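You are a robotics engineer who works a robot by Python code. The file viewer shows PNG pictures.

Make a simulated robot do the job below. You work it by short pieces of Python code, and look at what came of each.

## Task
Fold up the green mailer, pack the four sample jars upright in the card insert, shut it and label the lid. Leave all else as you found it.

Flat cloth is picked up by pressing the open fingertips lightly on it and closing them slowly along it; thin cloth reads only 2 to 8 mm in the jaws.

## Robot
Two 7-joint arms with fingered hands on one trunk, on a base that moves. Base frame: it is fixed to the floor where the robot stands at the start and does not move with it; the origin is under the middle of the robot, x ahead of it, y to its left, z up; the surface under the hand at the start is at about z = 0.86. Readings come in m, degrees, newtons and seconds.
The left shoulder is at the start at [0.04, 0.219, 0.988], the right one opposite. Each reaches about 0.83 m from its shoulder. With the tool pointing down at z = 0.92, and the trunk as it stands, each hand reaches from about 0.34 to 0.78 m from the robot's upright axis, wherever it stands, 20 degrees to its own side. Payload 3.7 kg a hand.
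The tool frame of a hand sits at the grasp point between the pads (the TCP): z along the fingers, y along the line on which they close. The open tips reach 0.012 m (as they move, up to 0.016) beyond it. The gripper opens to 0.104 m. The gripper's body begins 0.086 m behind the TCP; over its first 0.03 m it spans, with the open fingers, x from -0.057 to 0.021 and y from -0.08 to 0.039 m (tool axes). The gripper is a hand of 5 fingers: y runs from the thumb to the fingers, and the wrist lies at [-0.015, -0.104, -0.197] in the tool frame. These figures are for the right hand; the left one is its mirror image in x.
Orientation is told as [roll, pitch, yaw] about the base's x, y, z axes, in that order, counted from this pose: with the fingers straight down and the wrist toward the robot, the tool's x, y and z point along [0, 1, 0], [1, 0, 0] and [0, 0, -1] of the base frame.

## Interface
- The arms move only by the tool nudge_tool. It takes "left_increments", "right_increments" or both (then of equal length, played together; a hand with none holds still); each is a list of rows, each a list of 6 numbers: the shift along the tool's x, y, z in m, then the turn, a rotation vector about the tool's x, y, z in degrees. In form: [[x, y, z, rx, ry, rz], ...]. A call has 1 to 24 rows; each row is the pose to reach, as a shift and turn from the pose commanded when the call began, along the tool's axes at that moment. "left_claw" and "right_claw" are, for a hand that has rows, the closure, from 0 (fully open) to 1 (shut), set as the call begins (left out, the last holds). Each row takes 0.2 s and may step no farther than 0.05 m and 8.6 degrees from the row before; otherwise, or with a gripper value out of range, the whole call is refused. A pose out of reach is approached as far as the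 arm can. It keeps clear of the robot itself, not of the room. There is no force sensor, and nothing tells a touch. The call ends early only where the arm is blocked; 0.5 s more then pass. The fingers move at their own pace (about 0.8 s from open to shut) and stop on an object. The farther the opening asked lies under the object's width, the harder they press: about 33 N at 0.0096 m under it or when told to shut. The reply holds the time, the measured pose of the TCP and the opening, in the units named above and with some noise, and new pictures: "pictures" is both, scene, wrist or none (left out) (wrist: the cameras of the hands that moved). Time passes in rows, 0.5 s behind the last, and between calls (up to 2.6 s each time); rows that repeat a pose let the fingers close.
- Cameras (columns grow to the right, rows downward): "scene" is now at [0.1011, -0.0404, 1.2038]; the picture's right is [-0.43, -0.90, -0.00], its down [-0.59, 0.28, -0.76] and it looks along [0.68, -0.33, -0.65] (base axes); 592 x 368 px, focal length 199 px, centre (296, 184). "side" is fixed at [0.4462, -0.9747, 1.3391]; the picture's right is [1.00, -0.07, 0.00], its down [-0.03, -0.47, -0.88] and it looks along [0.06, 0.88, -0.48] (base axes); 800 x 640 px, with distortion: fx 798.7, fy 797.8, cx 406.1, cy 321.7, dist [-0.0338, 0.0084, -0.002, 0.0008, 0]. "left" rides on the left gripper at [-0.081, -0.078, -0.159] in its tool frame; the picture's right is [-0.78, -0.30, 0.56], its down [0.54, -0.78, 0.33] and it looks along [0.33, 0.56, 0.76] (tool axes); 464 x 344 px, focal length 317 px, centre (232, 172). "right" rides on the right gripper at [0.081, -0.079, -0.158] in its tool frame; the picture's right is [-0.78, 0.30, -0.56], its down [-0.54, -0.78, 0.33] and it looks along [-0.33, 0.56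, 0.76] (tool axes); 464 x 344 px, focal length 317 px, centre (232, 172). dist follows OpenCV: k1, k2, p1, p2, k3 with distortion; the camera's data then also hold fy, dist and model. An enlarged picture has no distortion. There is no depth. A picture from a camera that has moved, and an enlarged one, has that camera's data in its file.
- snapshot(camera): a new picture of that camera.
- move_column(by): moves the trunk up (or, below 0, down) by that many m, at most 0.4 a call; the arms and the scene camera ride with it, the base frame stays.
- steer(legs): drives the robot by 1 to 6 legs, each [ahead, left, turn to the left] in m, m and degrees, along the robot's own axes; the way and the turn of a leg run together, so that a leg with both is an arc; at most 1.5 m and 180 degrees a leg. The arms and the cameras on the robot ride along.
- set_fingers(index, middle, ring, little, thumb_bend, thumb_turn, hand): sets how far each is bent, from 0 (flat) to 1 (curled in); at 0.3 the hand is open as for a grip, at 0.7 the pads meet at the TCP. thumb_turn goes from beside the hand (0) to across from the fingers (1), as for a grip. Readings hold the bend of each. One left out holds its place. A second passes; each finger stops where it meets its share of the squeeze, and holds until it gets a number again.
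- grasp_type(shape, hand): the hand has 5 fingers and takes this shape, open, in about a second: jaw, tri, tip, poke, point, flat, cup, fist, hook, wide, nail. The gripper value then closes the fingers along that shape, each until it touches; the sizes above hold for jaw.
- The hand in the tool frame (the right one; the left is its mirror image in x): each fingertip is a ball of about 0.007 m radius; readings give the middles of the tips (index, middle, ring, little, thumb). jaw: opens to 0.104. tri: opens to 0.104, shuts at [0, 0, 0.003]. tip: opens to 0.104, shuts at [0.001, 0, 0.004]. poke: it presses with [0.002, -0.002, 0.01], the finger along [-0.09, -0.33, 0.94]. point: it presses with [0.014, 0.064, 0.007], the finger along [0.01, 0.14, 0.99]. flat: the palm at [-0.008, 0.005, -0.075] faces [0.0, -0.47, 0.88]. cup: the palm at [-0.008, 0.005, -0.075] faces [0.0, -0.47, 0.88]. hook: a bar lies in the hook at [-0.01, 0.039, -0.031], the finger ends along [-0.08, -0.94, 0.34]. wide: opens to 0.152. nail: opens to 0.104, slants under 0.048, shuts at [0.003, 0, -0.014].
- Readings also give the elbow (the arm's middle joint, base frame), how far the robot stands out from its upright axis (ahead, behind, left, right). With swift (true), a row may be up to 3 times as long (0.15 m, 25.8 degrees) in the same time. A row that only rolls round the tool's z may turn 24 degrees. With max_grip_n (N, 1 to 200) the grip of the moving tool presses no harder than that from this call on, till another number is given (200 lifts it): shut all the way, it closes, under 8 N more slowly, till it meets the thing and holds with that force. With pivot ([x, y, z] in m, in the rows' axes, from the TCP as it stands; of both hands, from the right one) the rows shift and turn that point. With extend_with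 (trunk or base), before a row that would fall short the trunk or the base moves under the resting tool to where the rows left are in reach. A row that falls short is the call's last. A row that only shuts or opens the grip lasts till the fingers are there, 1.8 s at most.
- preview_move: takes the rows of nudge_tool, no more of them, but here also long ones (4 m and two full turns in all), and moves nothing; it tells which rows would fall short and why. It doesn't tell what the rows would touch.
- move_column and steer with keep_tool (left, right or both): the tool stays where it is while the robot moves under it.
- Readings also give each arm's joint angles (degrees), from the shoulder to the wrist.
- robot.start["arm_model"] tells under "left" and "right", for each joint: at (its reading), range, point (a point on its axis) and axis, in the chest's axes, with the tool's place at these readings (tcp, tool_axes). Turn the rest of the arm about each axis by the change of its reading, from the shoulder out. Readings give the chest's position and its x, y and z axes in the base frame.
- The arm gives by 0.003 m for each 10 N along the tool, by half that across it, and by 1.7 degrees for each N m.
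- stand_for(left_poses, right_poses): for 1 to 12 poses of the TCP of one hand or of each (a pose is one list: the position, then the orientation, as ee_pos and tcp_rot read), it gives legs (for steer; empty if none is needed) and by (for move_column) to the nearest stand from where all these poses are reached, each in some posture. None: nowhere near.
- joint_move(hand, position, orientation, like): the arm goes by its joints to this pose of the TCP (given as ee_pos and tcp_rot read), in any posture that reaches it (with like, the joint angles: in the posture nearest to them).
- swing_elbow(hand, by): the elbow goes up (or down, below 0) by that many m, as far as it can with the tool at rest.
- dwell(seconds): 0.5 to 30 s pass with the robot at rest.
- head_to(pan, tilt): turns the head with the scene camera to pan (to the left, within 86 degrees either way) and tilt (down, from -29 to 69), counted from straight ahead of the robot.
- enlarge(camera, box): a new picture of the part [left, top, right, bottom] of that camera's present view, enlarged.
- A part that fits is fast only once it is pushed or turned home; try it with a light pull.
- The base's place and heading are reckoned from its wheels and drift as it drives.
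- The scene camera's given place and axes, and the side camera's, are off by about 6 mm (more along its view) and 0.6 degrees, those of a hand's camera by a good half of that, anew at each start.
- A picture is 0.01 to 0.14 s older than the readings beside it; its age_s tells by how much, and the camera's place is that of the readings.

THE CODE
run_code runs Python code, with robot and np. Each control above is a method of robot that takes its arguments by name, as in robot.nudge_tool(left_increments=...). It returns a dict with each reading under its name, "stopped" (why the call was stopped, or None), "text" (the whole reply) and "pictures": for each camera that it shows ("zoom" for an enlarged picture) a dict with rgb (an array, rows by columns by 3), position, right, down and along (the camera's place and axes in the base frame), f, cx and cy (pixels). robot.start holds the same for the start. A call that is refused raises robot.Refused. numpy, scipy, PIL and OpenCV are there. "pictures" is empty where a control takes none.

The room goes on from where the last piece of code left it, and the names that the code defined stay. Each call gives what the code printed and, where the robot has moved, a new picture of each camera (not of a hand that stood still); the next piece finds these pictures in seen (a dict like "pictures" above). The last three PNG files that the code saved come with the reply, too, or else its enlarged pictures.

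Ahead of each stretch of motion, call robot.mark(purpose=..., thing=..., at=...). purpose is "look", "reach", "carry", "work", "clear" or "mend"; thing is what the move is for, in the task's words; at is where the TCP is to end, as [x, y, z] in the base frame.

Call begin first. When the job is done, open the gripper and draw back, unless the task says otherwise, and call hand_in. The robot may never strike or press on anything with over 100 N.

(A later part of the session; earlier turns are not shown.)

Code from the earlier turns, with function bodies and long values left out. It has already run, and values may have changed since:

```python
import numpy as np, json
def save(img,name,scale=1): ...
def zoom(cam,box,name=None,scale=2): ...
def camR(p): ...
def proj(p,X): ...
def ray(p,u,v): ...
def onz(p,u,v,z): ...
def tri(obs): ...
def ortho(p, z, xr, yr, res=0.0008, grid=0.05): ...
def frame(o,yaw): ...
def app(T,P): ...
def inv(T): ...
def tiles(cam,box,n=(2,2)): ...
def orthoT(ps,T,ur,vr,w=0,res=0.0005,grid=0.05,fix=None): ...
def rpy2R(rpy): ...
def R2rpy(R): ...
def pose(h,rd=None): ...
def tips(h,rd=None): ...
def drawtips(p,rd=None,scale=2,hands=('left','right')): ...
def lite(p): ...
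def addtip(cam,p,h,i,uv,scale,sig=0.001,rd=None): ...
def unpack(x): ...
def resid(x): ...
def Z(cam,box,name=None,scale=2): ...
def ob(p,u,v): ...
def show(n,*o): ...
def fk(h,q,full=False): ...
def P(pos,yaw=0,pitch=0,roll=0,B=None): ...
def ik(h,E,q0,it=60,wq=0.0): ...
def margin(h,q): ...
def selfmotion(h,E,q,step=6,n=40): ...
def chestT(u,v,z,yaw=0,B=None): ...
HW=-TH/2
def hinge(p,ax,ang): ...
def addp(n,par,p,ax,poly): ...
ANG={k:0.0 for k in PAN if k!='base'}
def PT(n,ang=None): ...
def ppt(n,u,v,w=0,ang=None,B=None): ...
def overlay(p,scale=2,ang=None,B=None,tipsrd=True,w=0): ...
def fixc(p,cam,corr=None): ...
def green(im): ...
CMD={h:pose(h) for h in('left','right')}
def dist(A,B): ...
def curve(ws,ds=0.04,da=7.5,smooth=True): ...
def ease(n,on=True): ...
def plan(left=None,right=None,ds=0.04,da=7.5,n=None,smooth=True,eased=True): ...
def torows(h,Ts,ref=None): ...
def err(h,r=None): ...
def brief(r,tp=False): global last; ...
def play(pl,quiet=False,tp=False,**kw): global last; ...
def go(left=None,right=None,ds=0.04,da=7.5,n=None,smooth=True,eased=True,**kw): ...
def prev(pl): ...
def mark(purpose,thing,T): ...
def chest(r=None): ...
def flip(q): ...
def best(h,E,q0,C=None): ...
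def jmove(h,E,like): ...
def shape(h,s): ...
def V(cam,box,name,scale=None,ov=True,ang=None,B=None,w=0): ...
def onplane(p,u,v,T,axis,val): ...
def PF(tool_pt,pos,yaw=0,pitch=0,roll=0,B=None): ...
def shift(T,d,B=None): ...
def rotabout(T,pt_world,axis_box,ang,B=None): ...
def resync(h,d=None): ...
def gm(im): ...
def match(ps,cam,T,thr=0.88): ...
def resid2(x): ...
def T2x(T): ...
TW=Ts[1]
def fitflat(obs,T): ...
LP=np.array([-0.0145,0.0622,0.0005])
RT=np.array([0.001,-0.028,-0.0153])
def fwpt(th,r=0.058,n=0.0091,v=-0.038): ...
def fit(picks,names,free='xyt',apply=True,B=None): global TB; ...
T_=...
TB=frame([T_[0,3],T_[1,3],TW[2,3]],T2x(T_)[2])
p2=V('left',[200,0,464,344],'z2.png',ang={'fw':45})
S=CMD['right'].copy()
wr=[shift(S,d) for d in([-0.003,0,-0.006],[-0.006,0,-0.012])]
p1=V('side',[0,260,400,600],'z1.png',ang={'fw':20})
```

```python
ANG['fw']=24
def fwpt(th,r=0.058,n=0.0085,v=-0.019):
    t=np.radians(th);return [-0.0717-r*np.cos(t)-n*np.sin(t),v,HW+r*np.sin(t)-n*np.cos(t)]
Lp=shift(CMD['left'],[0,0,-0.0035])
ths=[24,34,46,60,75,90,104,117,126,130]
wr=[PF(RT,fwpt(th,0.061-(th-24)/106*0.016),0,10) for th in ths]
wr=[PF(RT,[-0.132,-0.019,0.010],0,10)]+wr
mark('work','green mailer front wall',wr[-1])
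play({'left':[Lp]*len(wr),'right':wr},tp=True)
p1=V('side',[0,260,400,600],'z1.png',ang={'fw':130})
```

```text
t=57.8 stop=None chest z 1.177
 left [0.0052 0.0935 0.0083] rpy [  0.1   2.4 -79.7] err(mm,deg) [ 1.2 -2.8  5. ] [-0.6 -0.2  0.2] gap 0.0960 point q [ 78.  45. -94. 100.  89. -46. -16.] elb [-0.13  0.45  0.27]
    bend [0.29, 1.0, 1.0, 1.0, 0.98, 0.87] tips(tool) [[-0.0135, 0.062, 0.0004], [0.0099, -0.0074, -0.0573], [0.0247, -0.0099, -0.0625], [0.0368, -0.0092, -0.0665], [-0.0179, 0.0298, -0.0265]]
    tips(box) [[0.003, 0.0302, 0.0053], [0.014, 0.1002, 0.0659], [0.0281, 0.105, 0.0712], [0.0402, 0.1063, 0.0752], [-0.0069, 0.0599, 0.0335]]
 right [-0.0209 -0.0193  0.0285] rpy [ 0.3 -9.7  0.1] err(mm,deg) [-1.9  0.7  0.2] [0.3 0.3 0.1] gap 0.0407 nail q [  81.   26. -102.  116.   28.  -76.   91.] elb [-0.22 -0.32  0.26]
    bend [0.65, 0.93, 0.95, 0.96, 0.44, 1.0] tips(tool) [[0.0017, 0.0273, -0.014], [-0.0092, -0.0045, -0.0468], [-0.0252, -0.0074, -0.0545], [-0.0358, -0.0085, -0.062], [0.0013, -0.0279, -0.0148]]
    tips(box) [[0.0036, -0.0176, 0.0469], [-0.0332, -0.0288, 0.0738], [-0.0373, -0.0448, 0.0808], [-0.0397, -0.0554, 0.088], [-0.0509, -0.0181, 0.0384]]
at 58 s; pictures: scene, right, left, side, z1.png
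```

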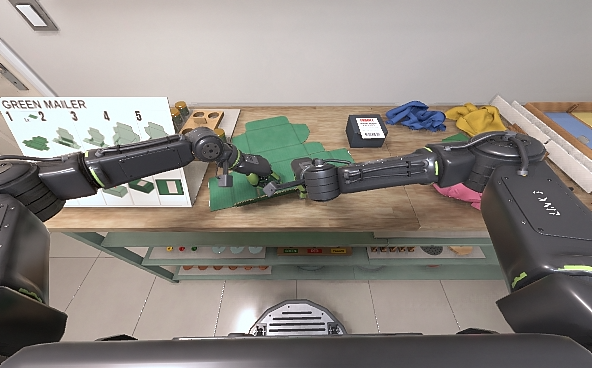

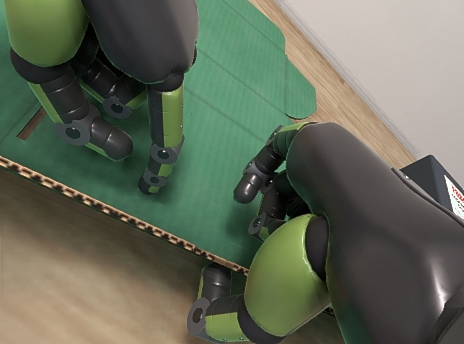

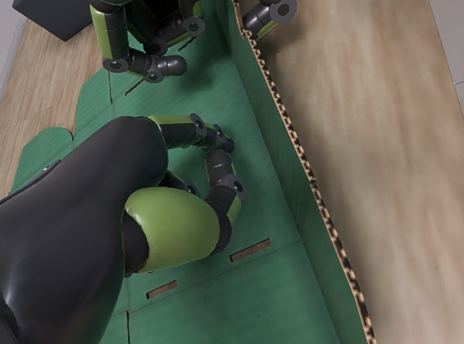

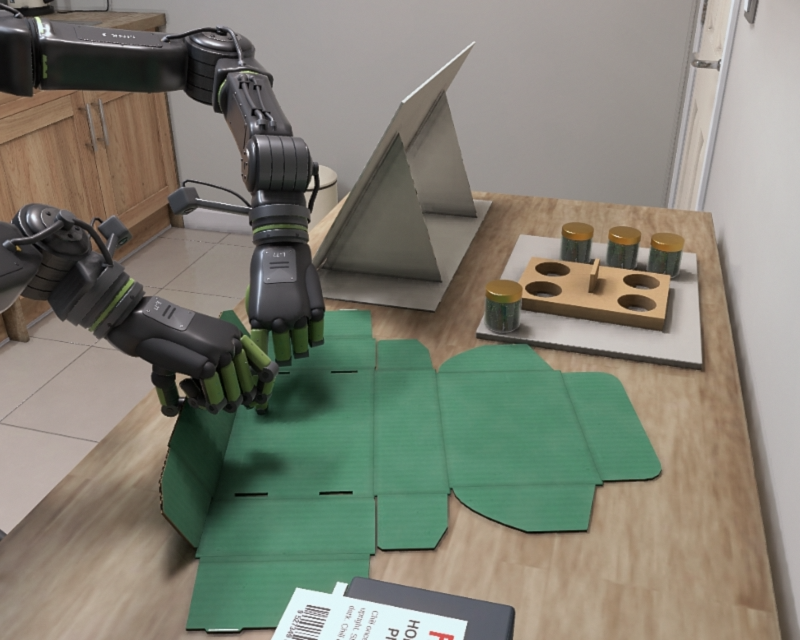

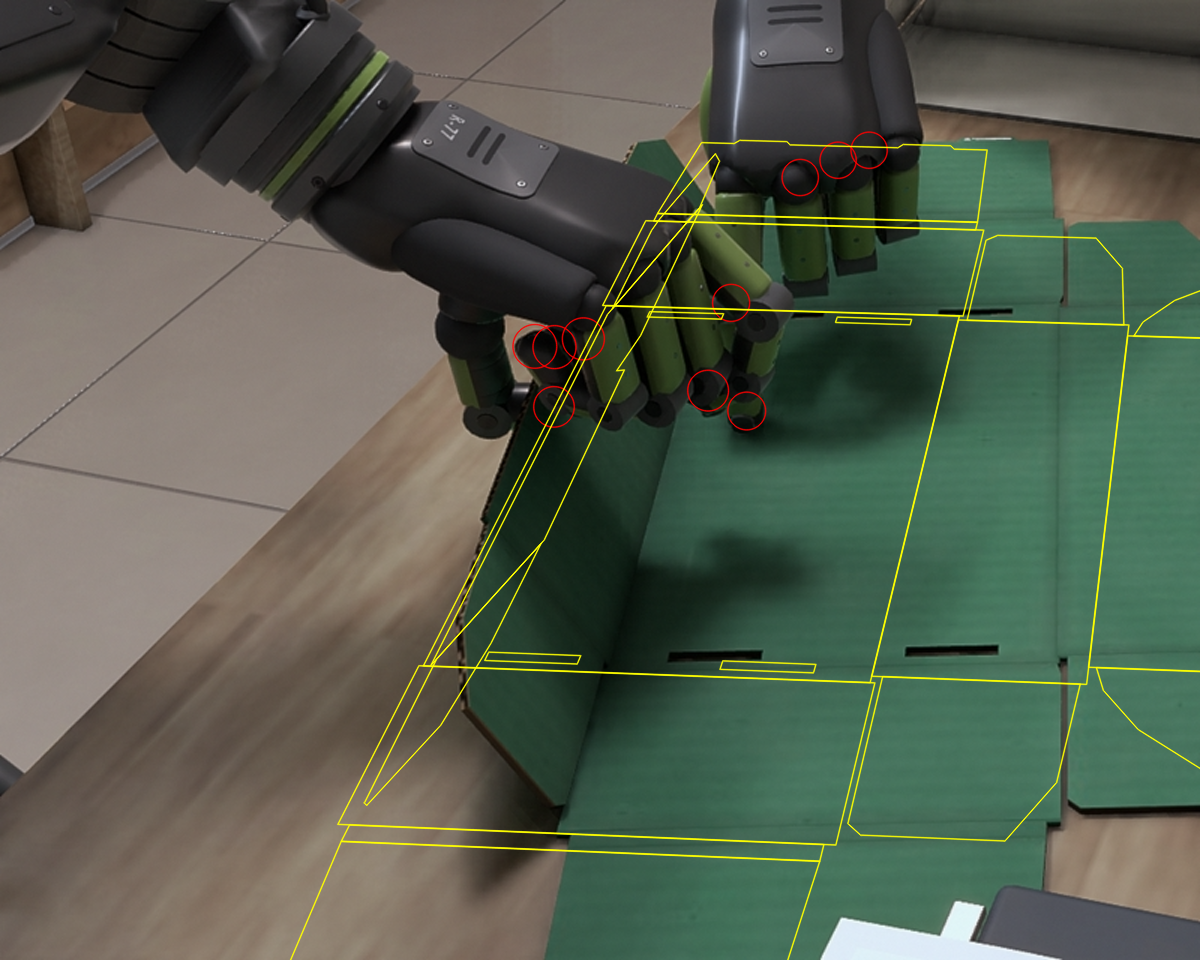

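```python
ANG['fw']=62
fit([(p1,670,652,'base',-.0528,-.1001,0),(p1,761,651,'base',-.0229,-.1001,0),(p1,906,647,'base',.0229,-.1001,0),(p1,998,645,'base',.0528,-.1001,0),(p1,1012,309,'base',.0528,.1041,0),(p1,940,310,'base',.0229,.1041,0),(p1,557,835,'swR',-.0732,-.1768,0),(p1,468,708,'feR',-.1217,-.1726,0),(p1,486,520,'fw',-.1397,-.1051,0),(p1,666,141,'feL',-.0797,.1726,0)][:9],['fw'],'xyt')
print('thumb in wall frame',app(inv(TB@PT('fw')),tips('right')[4]),'left tip',app(inv(TB),tips('left')[0]))
p3=V('right',[120,150,190,205],'z2.png',ov='t')
p4=V('side',[240,385,285,420],'z3.png',ov='t')
```

```text
base {'x': np.float64(0.0492), 'y': np.float64(0.0062), 't': np.float64(5.0013)} in TW [ 0.0345  0.0224 16.3404] {'fw': 62.6} res mm [-0.2  0.5  0.6  0.1 -0.   0.4  0.3  0.4  0.3 -0.2 -0.7 -0.1  0.  -0.9 -0.   0.2 -0.2 -1. ]
thumb in wall frame [-0.1209 -0.0155 -0.0098] left tip [-0.0439  0.0279  0.0053]
at 58 s; pictures: z2.png, z3.png
```

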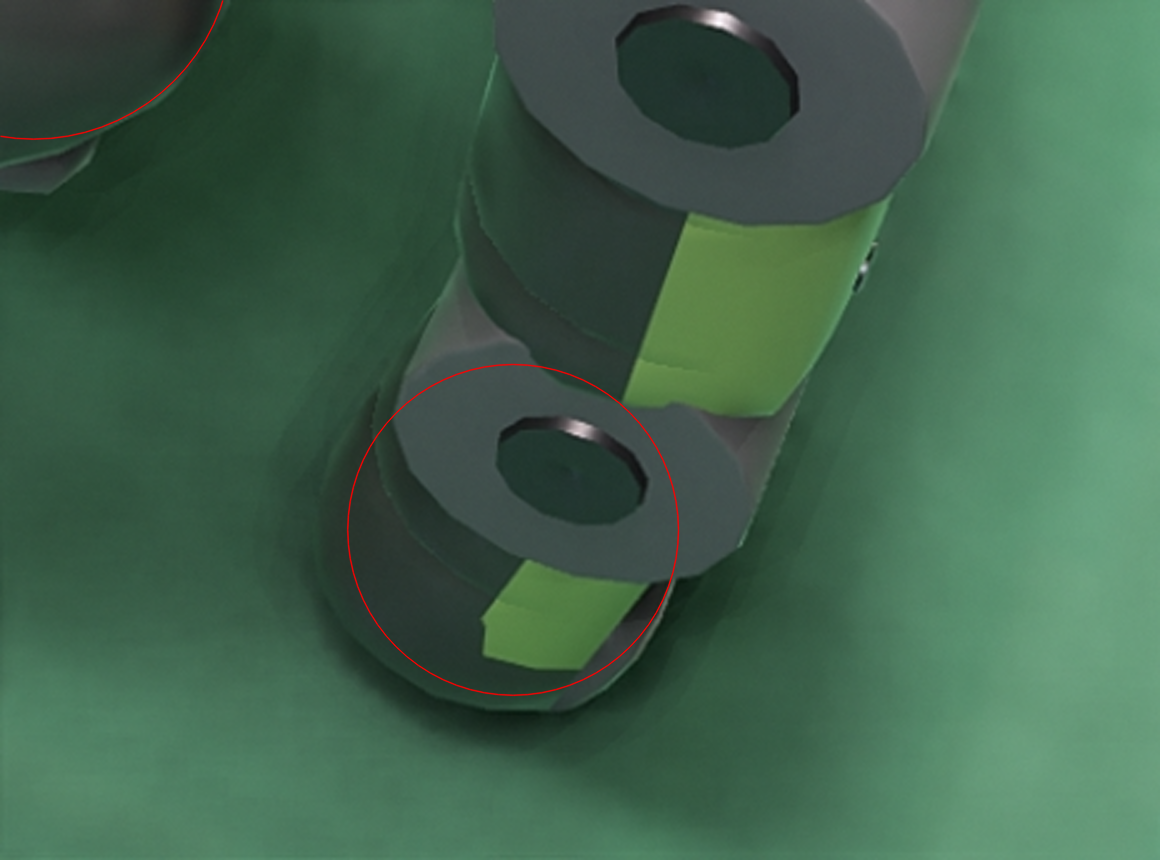

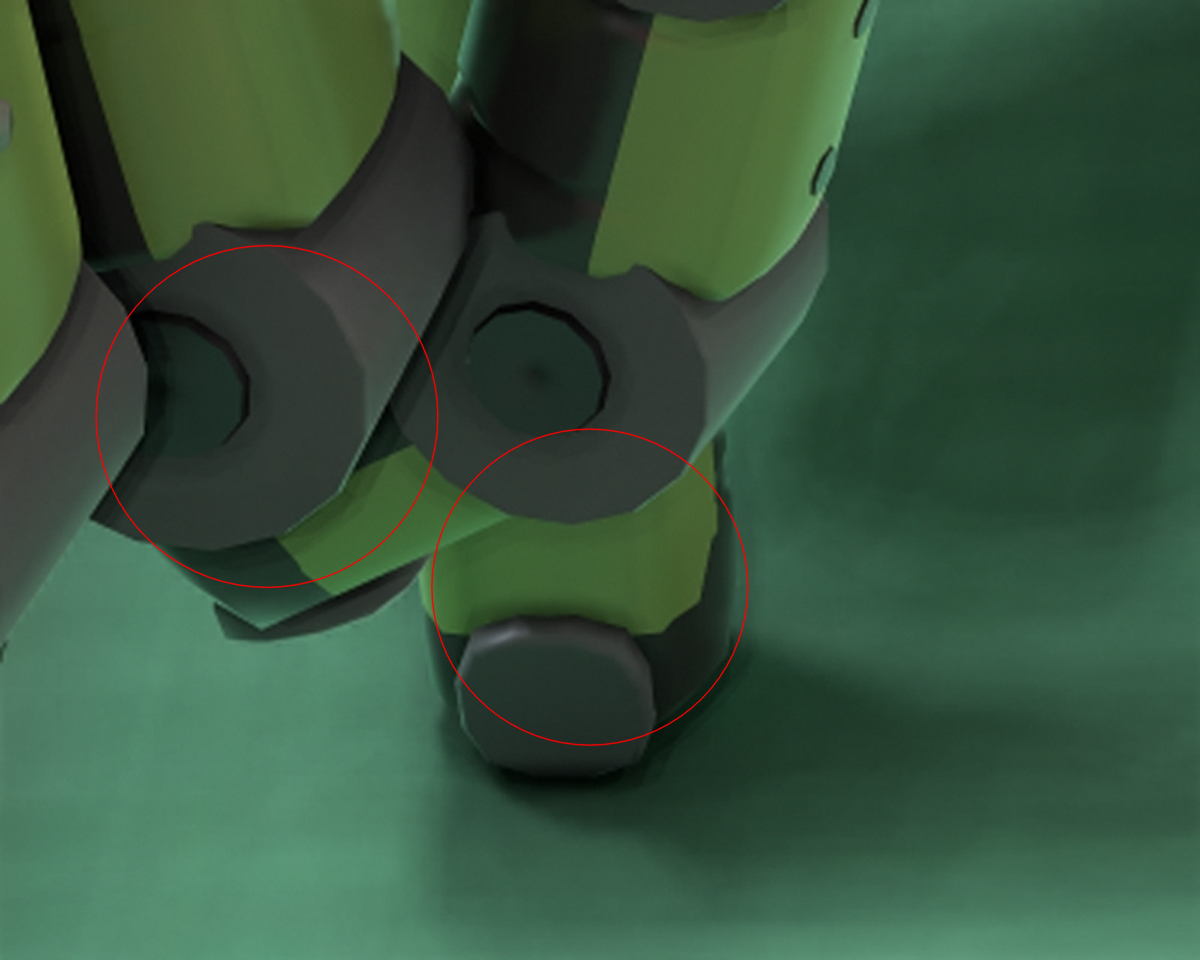

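```python
wr=[PF(RT,fwpt(th,r,v=-0.017),-5,10) for th,r in((52,0.051),(40,0.054),(28,0.058))]+[PF(RT,[-0.137,-0.017,0.009],-3,10),PF(RT,[-0.155,-0.017,0.010],0,10)]
mark('mend','green mailer: hold it on the finger pad and draw it back',wr[-1])
play({'right':wr},quiet=True)
D=TW@frame([-0.038,-0.016,0],0)@inv(TW)
Rb=D@PF(RT,[-0.146,-0.017,0.010],0,10)
Lup=shift(CMD['left'],[0,0,0.016]);La=PF(LP,[0.012,0.028,0.018],-84,15);Lp=PF(LP,[0.012,0.028,-0.003],-84,15)
go([Lup,La,Lp],[Rb],ds=0.014,da=5,tp=True)
Lb=CMD['left'].copy()
go([D@Lb],ds=0.009,tp=True)
ANG['fw']=24;TB=D@TB
p1=V('side',[0,260,400,600],'z1.png')
```

```text
t=61.5 stop=None chest z 1.175
 left [ 0.0204  0.0874 -0.0136] rpy [  0.  -15.8 -84. ] err(mm,deg) [ 0.3 -2.   5. ] [-0.8 -0.1 -0. ] gap 0.0001 point q [ 63.  46. -80.  86. 111. -36. -51.] elb [-0.16  0.47  0.21]
    bend [0.28, 1.0, 1.0, 1.0, 0.98, 0.87] tips(tool) [[-0.0143, 0.064, -0.0004], [0.0099, -0.0074, -0.0573], [0.0247, -0.0099, -0.0625], [0.0368, -0.0092, -0.0665], [-0.0179, 0.0298, -0.0265]]
    tips(box) [[0.0126, 0.0247, 0.0042], [0.0279, 0.111, 0.0395], [0.0422, 0.1163, 0.0438], [0.0542, 0.118, 0.0479], [0.0049, 0.0642, 0.02]]
 right [-0.1567 -0.0204  0.0017] rpy [  0.2 -10.2  -0.1] err(mm,deg) [-0.   2.2  1.9] [ 0.2 -0.2 -0.1] gap 0.0399 nail q [  76.   32. -108.  131.   16.  -80.   96.] elb [-0.33 -0.32  0.24]
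    bend [0.66, 0.93, 0.95, 0.96, 0.43, 1.0] tips(tool) [[0.001, 0.0264, -0.0137], [-0.0092, -0.0045, -0.0468], [-0.0252, -0.0074, -0.0545], [-0.0358, -0.0085, -0.062], [0.0013, -0.0279, -0.0148]]
    tips(box) [[-0.1332, -0.0195, 0.0199], [-0.1695, -0.0297, 0.0469], [-0.1737, -0.0458, 0.0539], [-0.1761, -0.0564, 0.0611], [-0.1868, -0.0191, 0.0113]]
t=63.5 stop=None chest z 1.174
 left [-0.0162  0.0827 -0.0127] rpy [  0.2 -16.  -83.4] err(mm,deg) [ 4.6 -2.   5.9] [-1.  -0.3  0.6] gap 0.0001 point q [ 65.  50. -86.  96. 104. -30. -41.] elb [-0.16  0.49  0.22]
    bend [0.28, 1.0, 1.0, 1.0, 0.98, 0.87] tips(tool) [[-0.0144, 0.064, -0.0002], [0.0099, -0.0074, -0.0573], [0.0247, -0.0099, -0.0625], [0.0368, -0.0092, -0.0665], [-0.0179, 0.0298, -0.0265]]
    tips(box) [[-0.0235, 0.02, 0.0051], [-0.0092, 0.1066, 0.0404], [0.0051, 0.1121, 0.0447], [0.017, 0.1139, 0.0488], [-0.0316, 0.0594, 0.0209]]
 right [-0.1564 -0.0209  0.0017] rpy [  0.2 -10.2  -0.1] err(mm,deg) [0.3 1.8 1.9] [ 0.2 -0.2 -0.1] gap 0.0407 nail q [  76.   32. -108.  131.   16.  -81.   96.] elb [-0.33 -0.32  0.24]
    bend [0.64, 0.93, 0.95, 0.96, 0.43, 1.0] tips(tool) [[0.0014, 0.0272, -0.0144], [-0.0092, -0.0045, -0.0468], [-0.0252, -0.0074, -0.0545], [-0.0358, -0.0085, -0.062], [0.0013, -0.0279, -0.0148]]
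    tips(box) [[-0.1322, -0.0196, 0.0207], [-0.1692, -0.0302, 0.0469], [-0.1734, -0.0463, 0.0539], [-0.1758, -0.0569, 0.0611], [-0.1865, -0.0196, 0.0113]]
at 63 s; pictures: scene, right, left, side, z1.png
```

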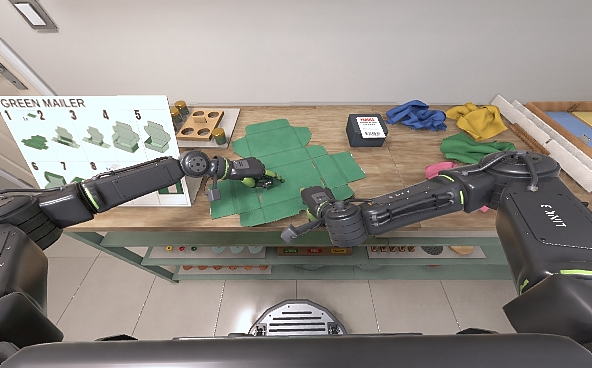

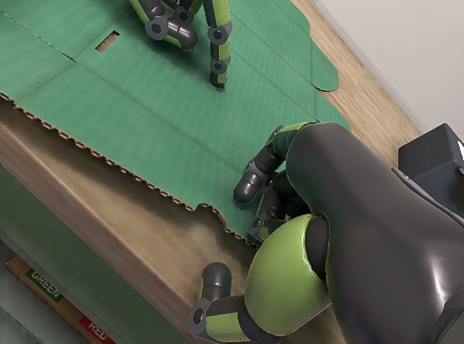

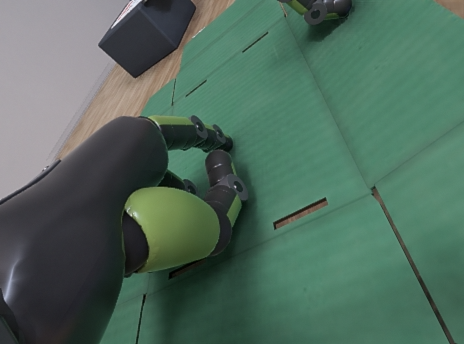

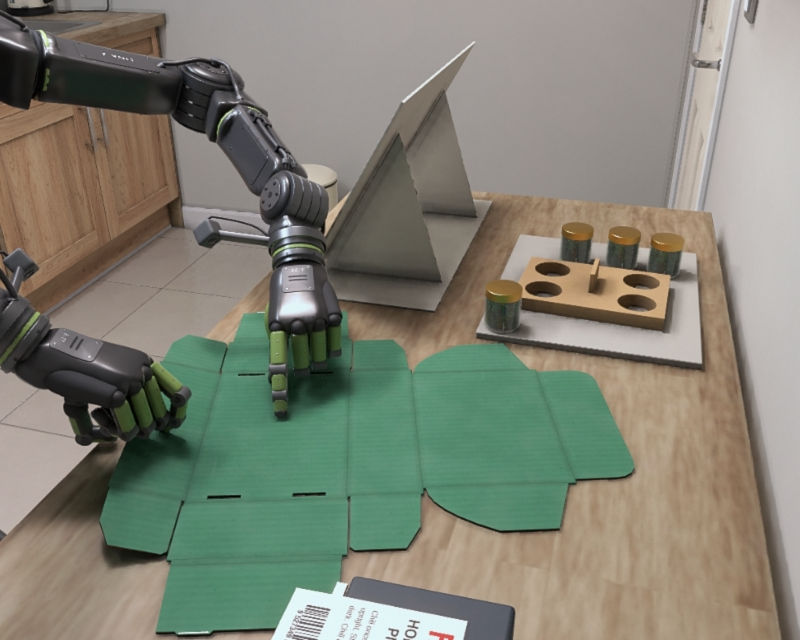

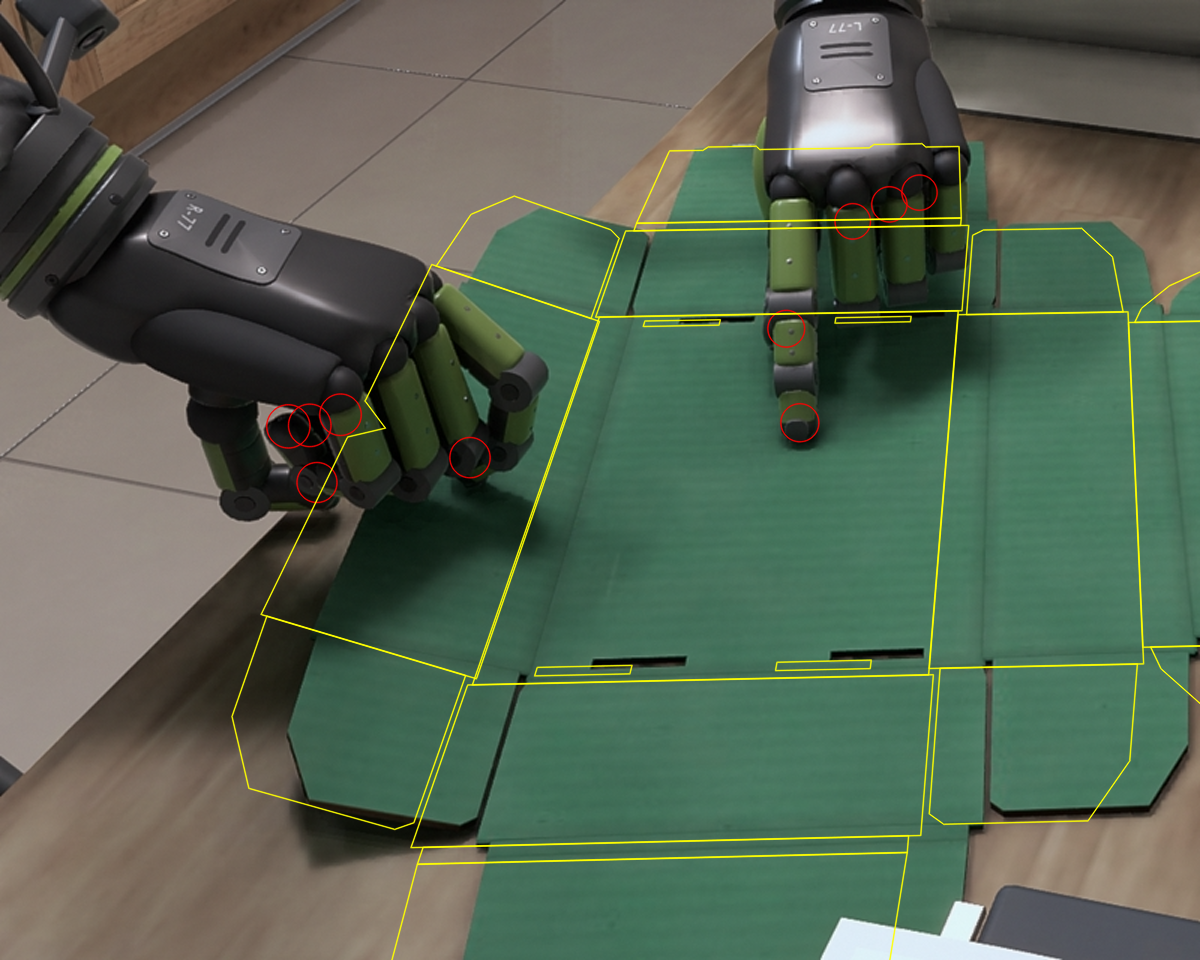

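```python
fit([(p1,594,659,'base',-.0528,-.1001,0),(p1,686,656,'base',-.0229,-.1001,0),(p1,831,651,'base',.0229,-.1001,0),(p1,923,648,'base',.0528,-.1001,0),(p1,680,318,'base',-.0528,.1041,0),(p1,754,317,'base',-.0229,.1041,0),(p1,477,842,'swR',-.0732,-.1768,0),(p1,309,797,'feR',-.1217,-.1726,0),(p1,288,735,'feR',-.1345,-.1484,0),(p1,542,207,'feL',-.1217,.1726,0)],['fw'],'xyt')
print('thumb in wall frame',app(inv(TB@PT('fw')),tips('right')),'left tip',app(inv(TB),tips('left')[0]))
p3=V('right',[130,160,300,320],'z2.png')
p4=V('right',[190,50,250,100],'z3.png',ov='t')
```

```text
base {'x': np.float64(0.0153), 'y': np.float64(0.0033), 't': np.float64(0.9269)} in TW [ 0.0103  0.0139 17.2673] {'fw': 16.1} res mm [-0.4  0.2  0.3  0.2 -0.1  0.3  0.4  0.3  0.1 -0.3  0.5 -0.7 -0.3 -0.5  0.1  0.8  0.  -0.7 -0.7 -0. ]
thumb in wall frame [[-0.1116 -0.0165  0.0101]
 [-0.1545 -0.0265  0.025 ]
 [-0.1608 -0.0425  0.0305]
 [-0.1653 -0.0531  0.0366]
 [-0.1612 -0.0156 -0.014 ]] left tip [0.0025 0.0213 0.0051]
at 63 s; pictures: z2.png, z3.png
```

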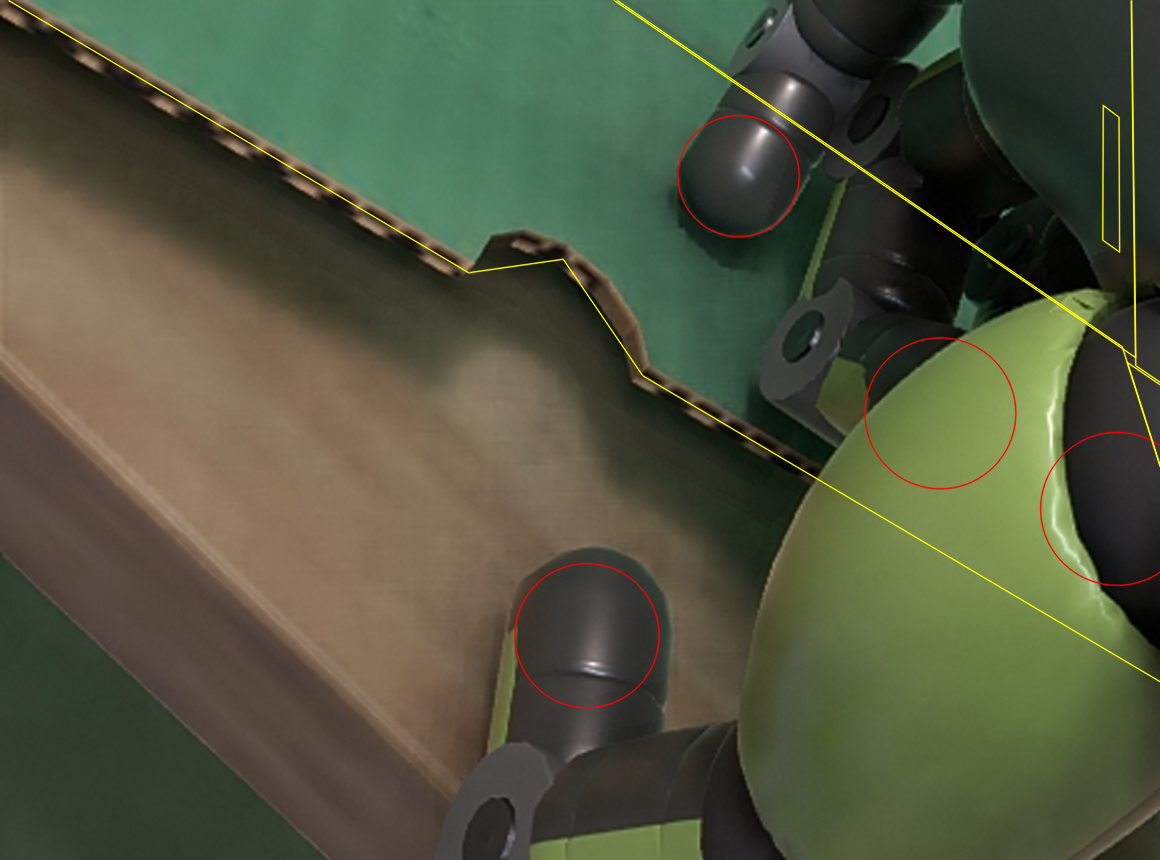

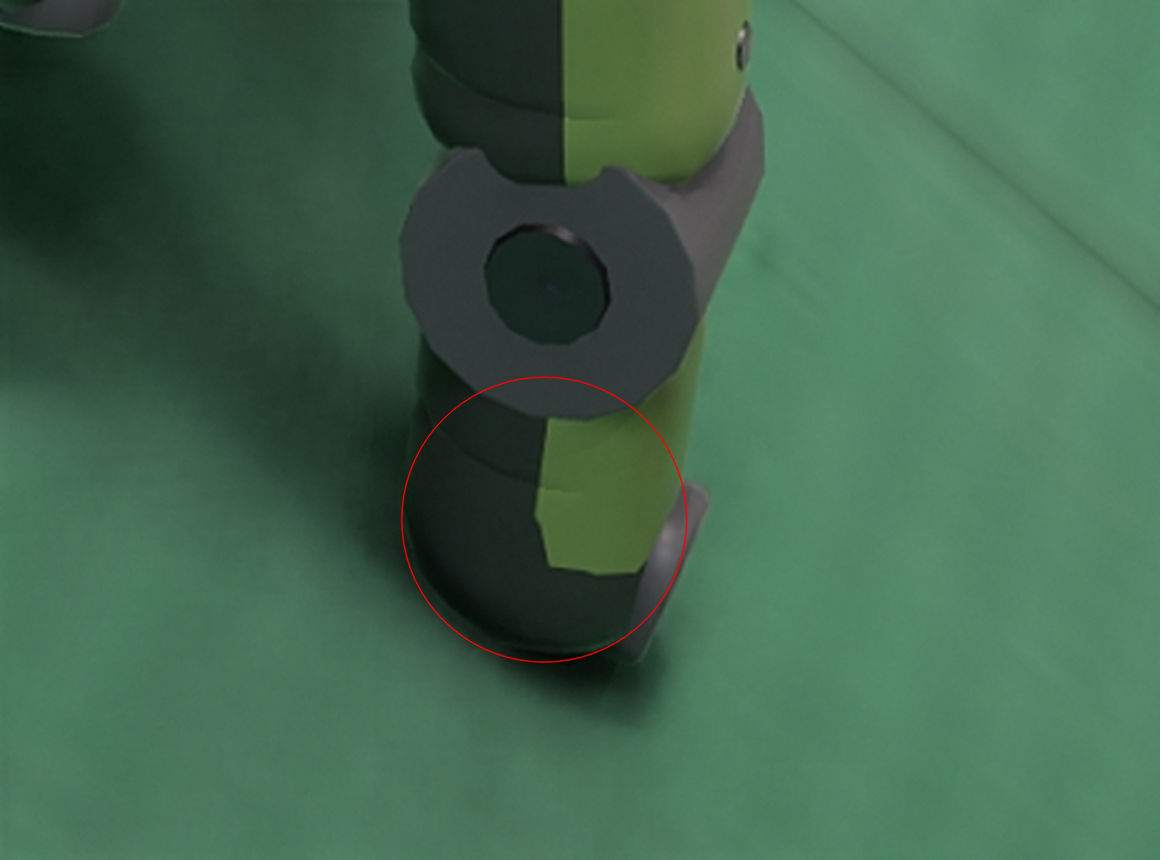

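```python
resync('right',[0,1.5,1.2])
ths=[24,34,46,58,70,82,92]
wr=[PF(RT,[-0.148,-0.019,0.0095],0,13),PF(RT,[-0.135,-0.019,0.009],0,15)]+[PF(RT,fwpt(th,0.060-(th-24)/106*0.012),0,15-(th-24)*0.05) for th in ths]
mark('work','green mailer front wall',wr[-1])
play({'left':[shift(CMD['left'],[0,0,-0.002])]*len(wr),'right':wr},tp=True)
p1=V('side',[0,260,400,600],'z1.png',ang={'fw':92})
```

```text
t=65.8 stop=None chest z 1.178
 left [ 0.0098  0.0836 -0.0129] rpy [  0.1 -16.3 -84.5] err(mm,deg) [ 3.6 -2.4  7.7] [-1.3 -0.2  0.5] gap 0.0001 point q [ 64.  50. -86.  96. 105. -29. -42.] elb [-0.13  0.49  0.22]
    bend [0.29, 1.0, 1.0, 1.0, 0.98, 0.87] tips(tool) [[-0.0141, 0.0631, -0.0006], [0.0099, -0.0074, -0.0573], [0.0247, -0.0099, -0.0625], [0.0368, -0.0092, -0.0665], [-0.0179, 0.0298, -0.0265]]
    tips(box) [[0.0016, 0.0221, 0.0054], [0.0173, 0.1076, 0.04], [0.0316, 0.1129, 0.0443], [0.0436, 0.1145, 0.0484], [-0.006, 0.0608, 0.0209]]
 right [-0.0499 -0.0203  0.0418] rpy [  0.  -11.7   0. ] err(mm,deg) [-2.  -0.3 -0. ] [ 0.  -0.1  0. ] gap 0.0413 nail q [  83.   29. -103.  119.   26.  -71.   88.] elb [-0.29 -0.31  0.28]
    bend [0.64, 0.93, 0.95, 0.96, 0.43, 1.0] tips(tool) [[0.0014, 0.0272, -0.0144], [-0.0092, -0.0045, -0.0468], [-0.0252, -0.0074, -0.0545], [-0.0358, -0.0085, -0.062], [0.0013, -0.0279, -0.0148]]
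    tips(box) [[-0.0262, -0.0189, 0.0614], [-0.0638, -0.0295, 0.0867], [-0.0682, -0.0455, 0.0937], [-0.0708, -0.0561, 0.1008], [-0.0802, -0.019, 0.0506]]
at 66 s; pictures: scene, right, side, z1.png
```

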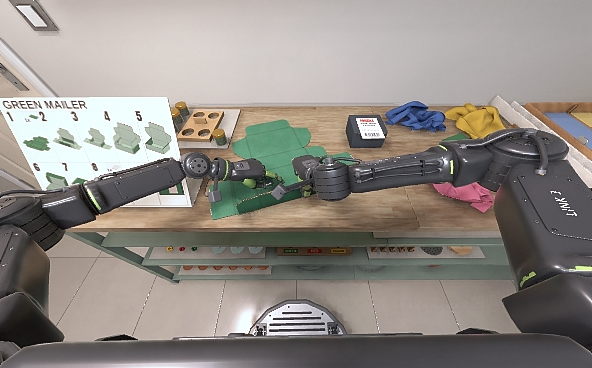

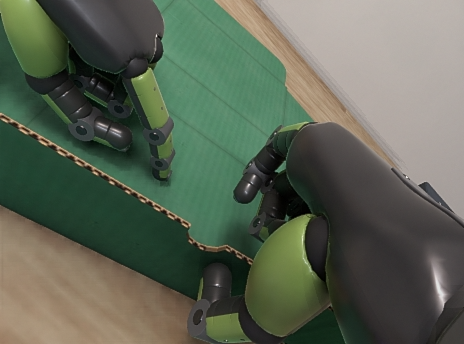

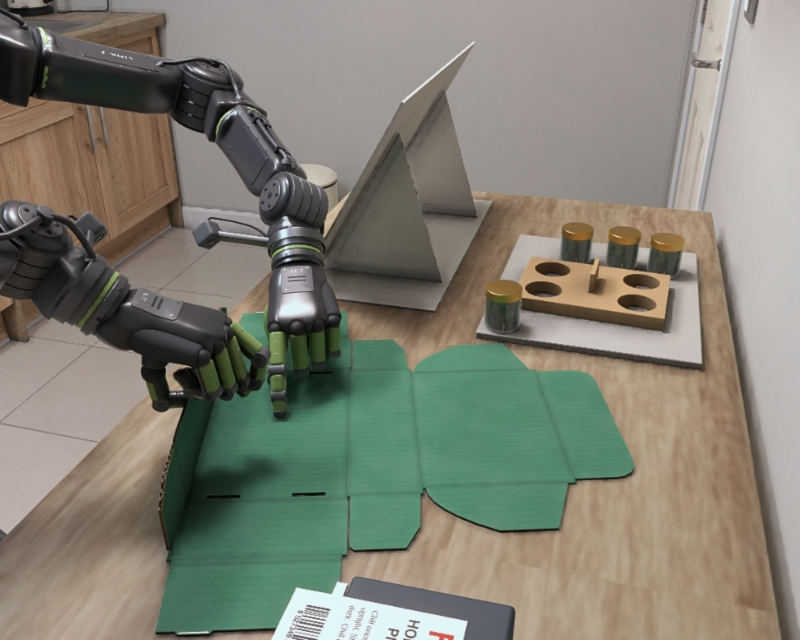

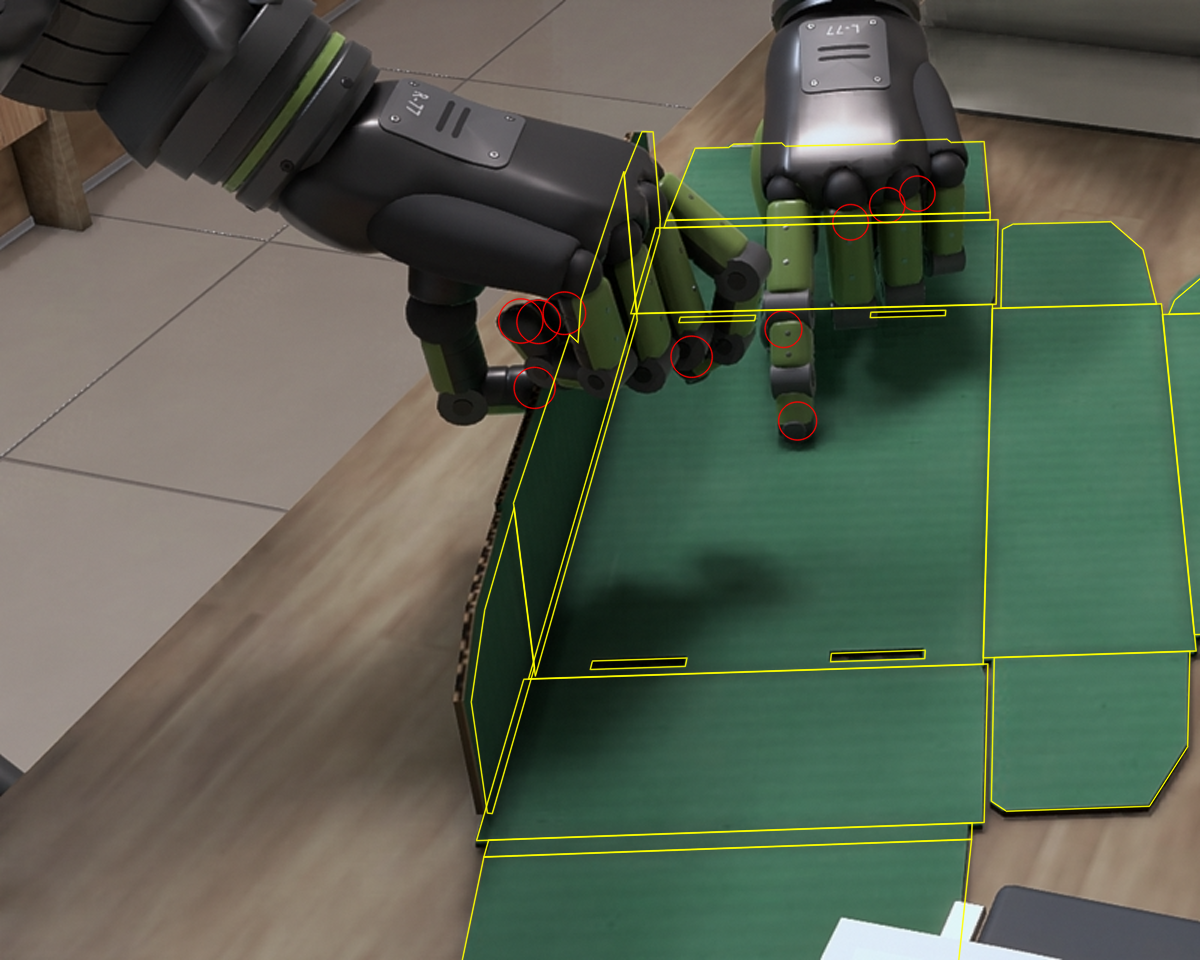

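```python
ths=[102,113,123,130,132]
wr=[PF(RT,fwpt(th,0.0523-(th-92)/40*0.003),0,11) for th in ths]
mark('work','green mailer front wall',wr[-1])
play({'right':wr},tp=True)
p1=V('side',[100,280,400,580],'z1.png',ang={'fw':130})
```

```text
t=67.2 stop=None chest z 1.173
 left [ 0.0101  0.0837 -0.0128] rpy [  0.1 -16.3 -84.5] err(mm,deg) [ 3.9 -2.3  7.8] [-1.3 -0.2  0.5] gap 0.0001 point q [ 65.  50. -86.  96. 105. -29. -41.] elb [-0.13  0.49  0.22]
    bend [0.29, 1.0, 1.0, 1.0, 0.98, 0.87] tips(tool) [[-0.0141, 0.0631, -0.0006], [0.0099, -0.0074, -0.0573], [0.0247, -0.0099, -0.0625], [0.0368, -0.0092, -0.0665], [-0.0179, 0.0298, -0.0265]]
    tips(box) [[0.0019, 0.0222, 0.0055], [0.0176, 0.1077, 0.0401], [0.0319, 0.113, 0.0444], [0.0439, 0.1146, 0.0485], [-0.0057, 0.0609, 0.021]]
 right [-0.0155 -0.0225  0.0303] rpy [  0.2 -11.1   0.1] err(mm,deg) [-0.8 -2.5 -1. ] [ 0.2 -0.1  0.2] gap 0.0408 nail q [  84.   27. -103.  110.   29.  -65.   85.] elb [-0.28 -0.29  0.28]
    bend [0.64, 0.93, 0.95, 0.96, 0.43, 1.0] tips(tool) [[0.0014, 0.0272, -0.0144], [-0.0092, -0.0045, -0.0468], [-0.0252, -0.0074, -0.0545], [-0.0358, -0.0085, -0.062], [0.0013, -0.0279, -0.0148]]
    tips(box) [[0.0085, -0.0211, 0.0497], [-0.0288, -0.0319, 0.0753], [-0.0331, -0.048, 0.0823], [-0.0356, -0.0586, 0.0894], [-0.0457, -0.0213, 0.0395]]
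at 67 s; pictures: scene, right, side, z1.png
```

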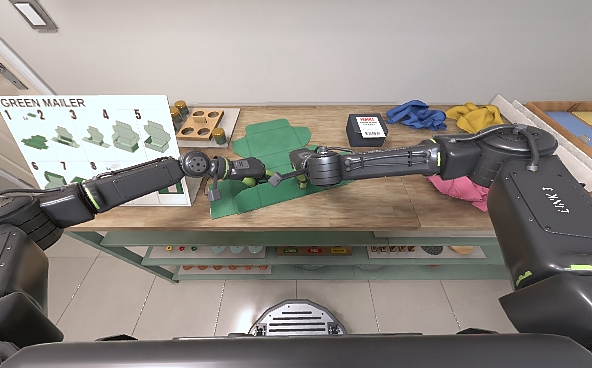

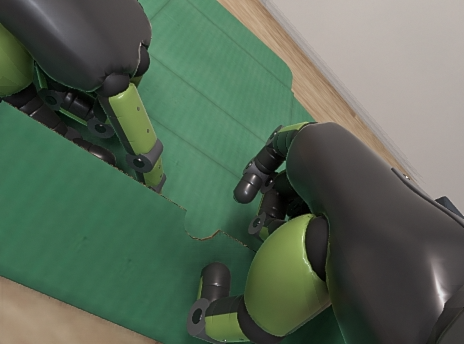

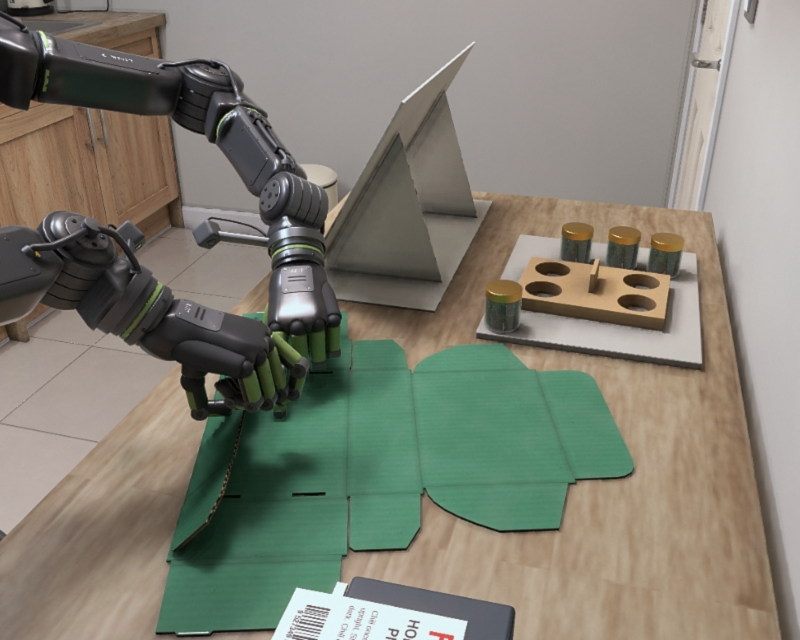

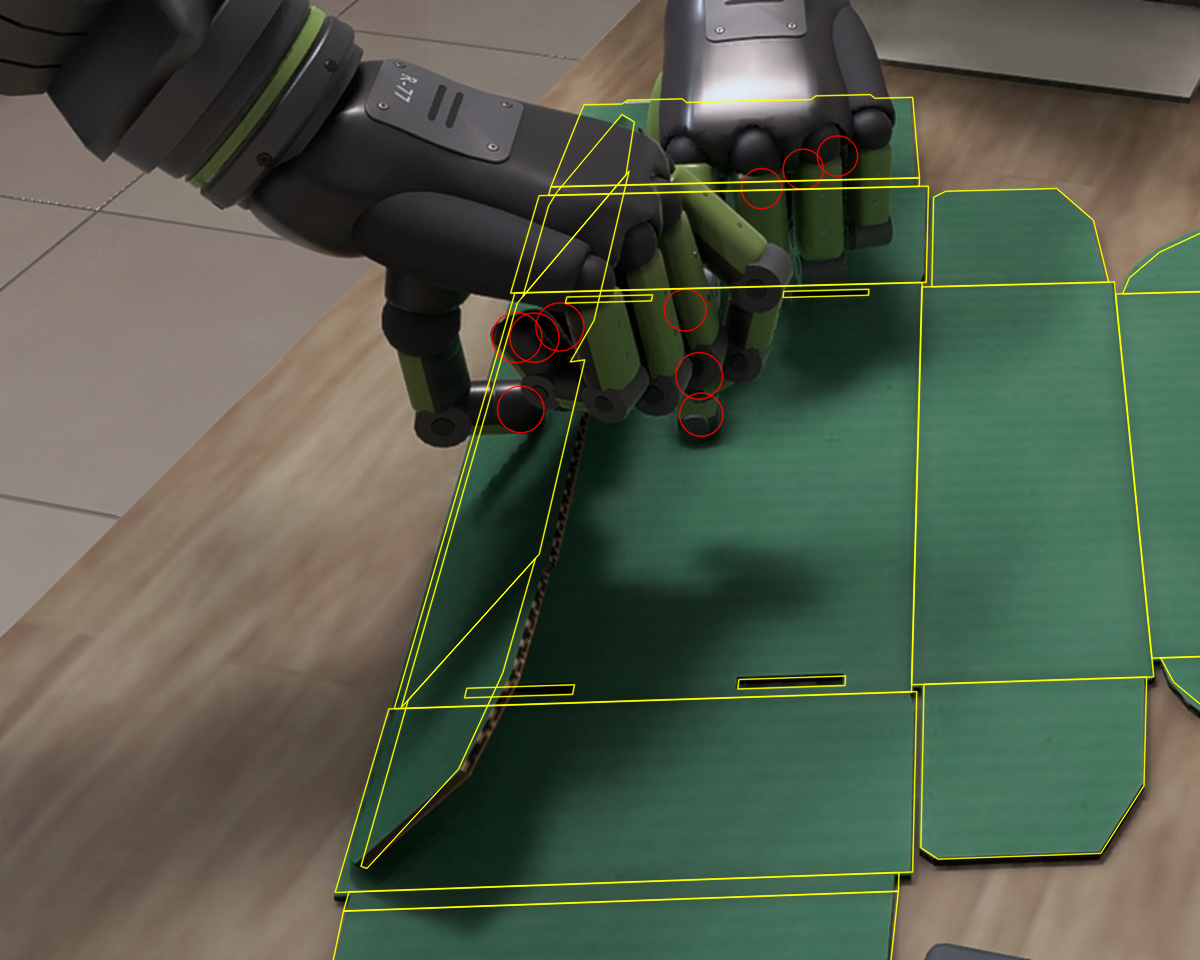

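```python
ths=[122,108,94,80,70]
wr=[PF(RT,fwpt(th,0.050+(132-th)/60*0.008),0,11) for th in ths]
mark('clear','green mailer front wall',wr[-1])
play({'right':wr},tp=True)
p1=V('side',[100,280,400,580],'z1.png',ang={'fw':90})
```

```text
t=68.7 stop=None chest z 1.173
 left [ 0.0099  0.0832 -0.0128] rpy [  0.  -16.3 -84.6] err(mm,deg) [ 3.7 -2.8  7.8] [-1.3 -0.1  0.4] gap 0.0001 point q [ 65.  50. -86.  96. 105. -29. -41.] elb [-0.13  0.49  0.22]
    bend [0.29, 1.0, 1.0, 1.0, 0.98, 0.87] tips(tool) [[-0.0136, 0.0618, -0.0007], [0.0099, -0.0074, -0.0573], [0.0247, -0.0099, -0.0625], [0.0368, -0.0092, -0.0665], [-0.0179, 0.0298, -0.0265]]
    tips(box) [[0.0019, 0.0231, 0.0052], [0.0175, 0.1072, 0.0401], [0.0319, 0.1125, 0.0444], [0.0439, 0.1141, 0.0484], [-0.0059, 0.0604, 0.021]]
 right [-0.07   -0.0218  0.037 ] rpy [  0.1 -11.2   0.1] err(mm,deg) [-0.8 -1.8 -3.8] [ 0.1 -0.2  0.2] gap 0.0407 nail q [  84.   31. -104.  123.   26.  -72.   90.] elb [-0.3  -0.31  0.27]
    bend [0.64, 0.93, 0.95, 0.96, 0.44, 1.0] tips(tool) [[0.0014, 0.0272, -0.0144], [-0.0092, -0.0045, -0.0468], [-0.0252, -0.0074, -0.0545], [-0.0358, -0.0085, -0.062], [0.0013, -0.0279, -0.0148]]
    tips(box) [[-0.0461, -0.0204, 0.0564], [-0.0835, -0.0311, 0.082], [-0.0878, -0.0471, 0.089], [-0.0903, -0.0577, 0.0961], [-0.1002, -0.0206, 0.0461]]
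at 69 s; pictures: scene, right, side, z1.png
```

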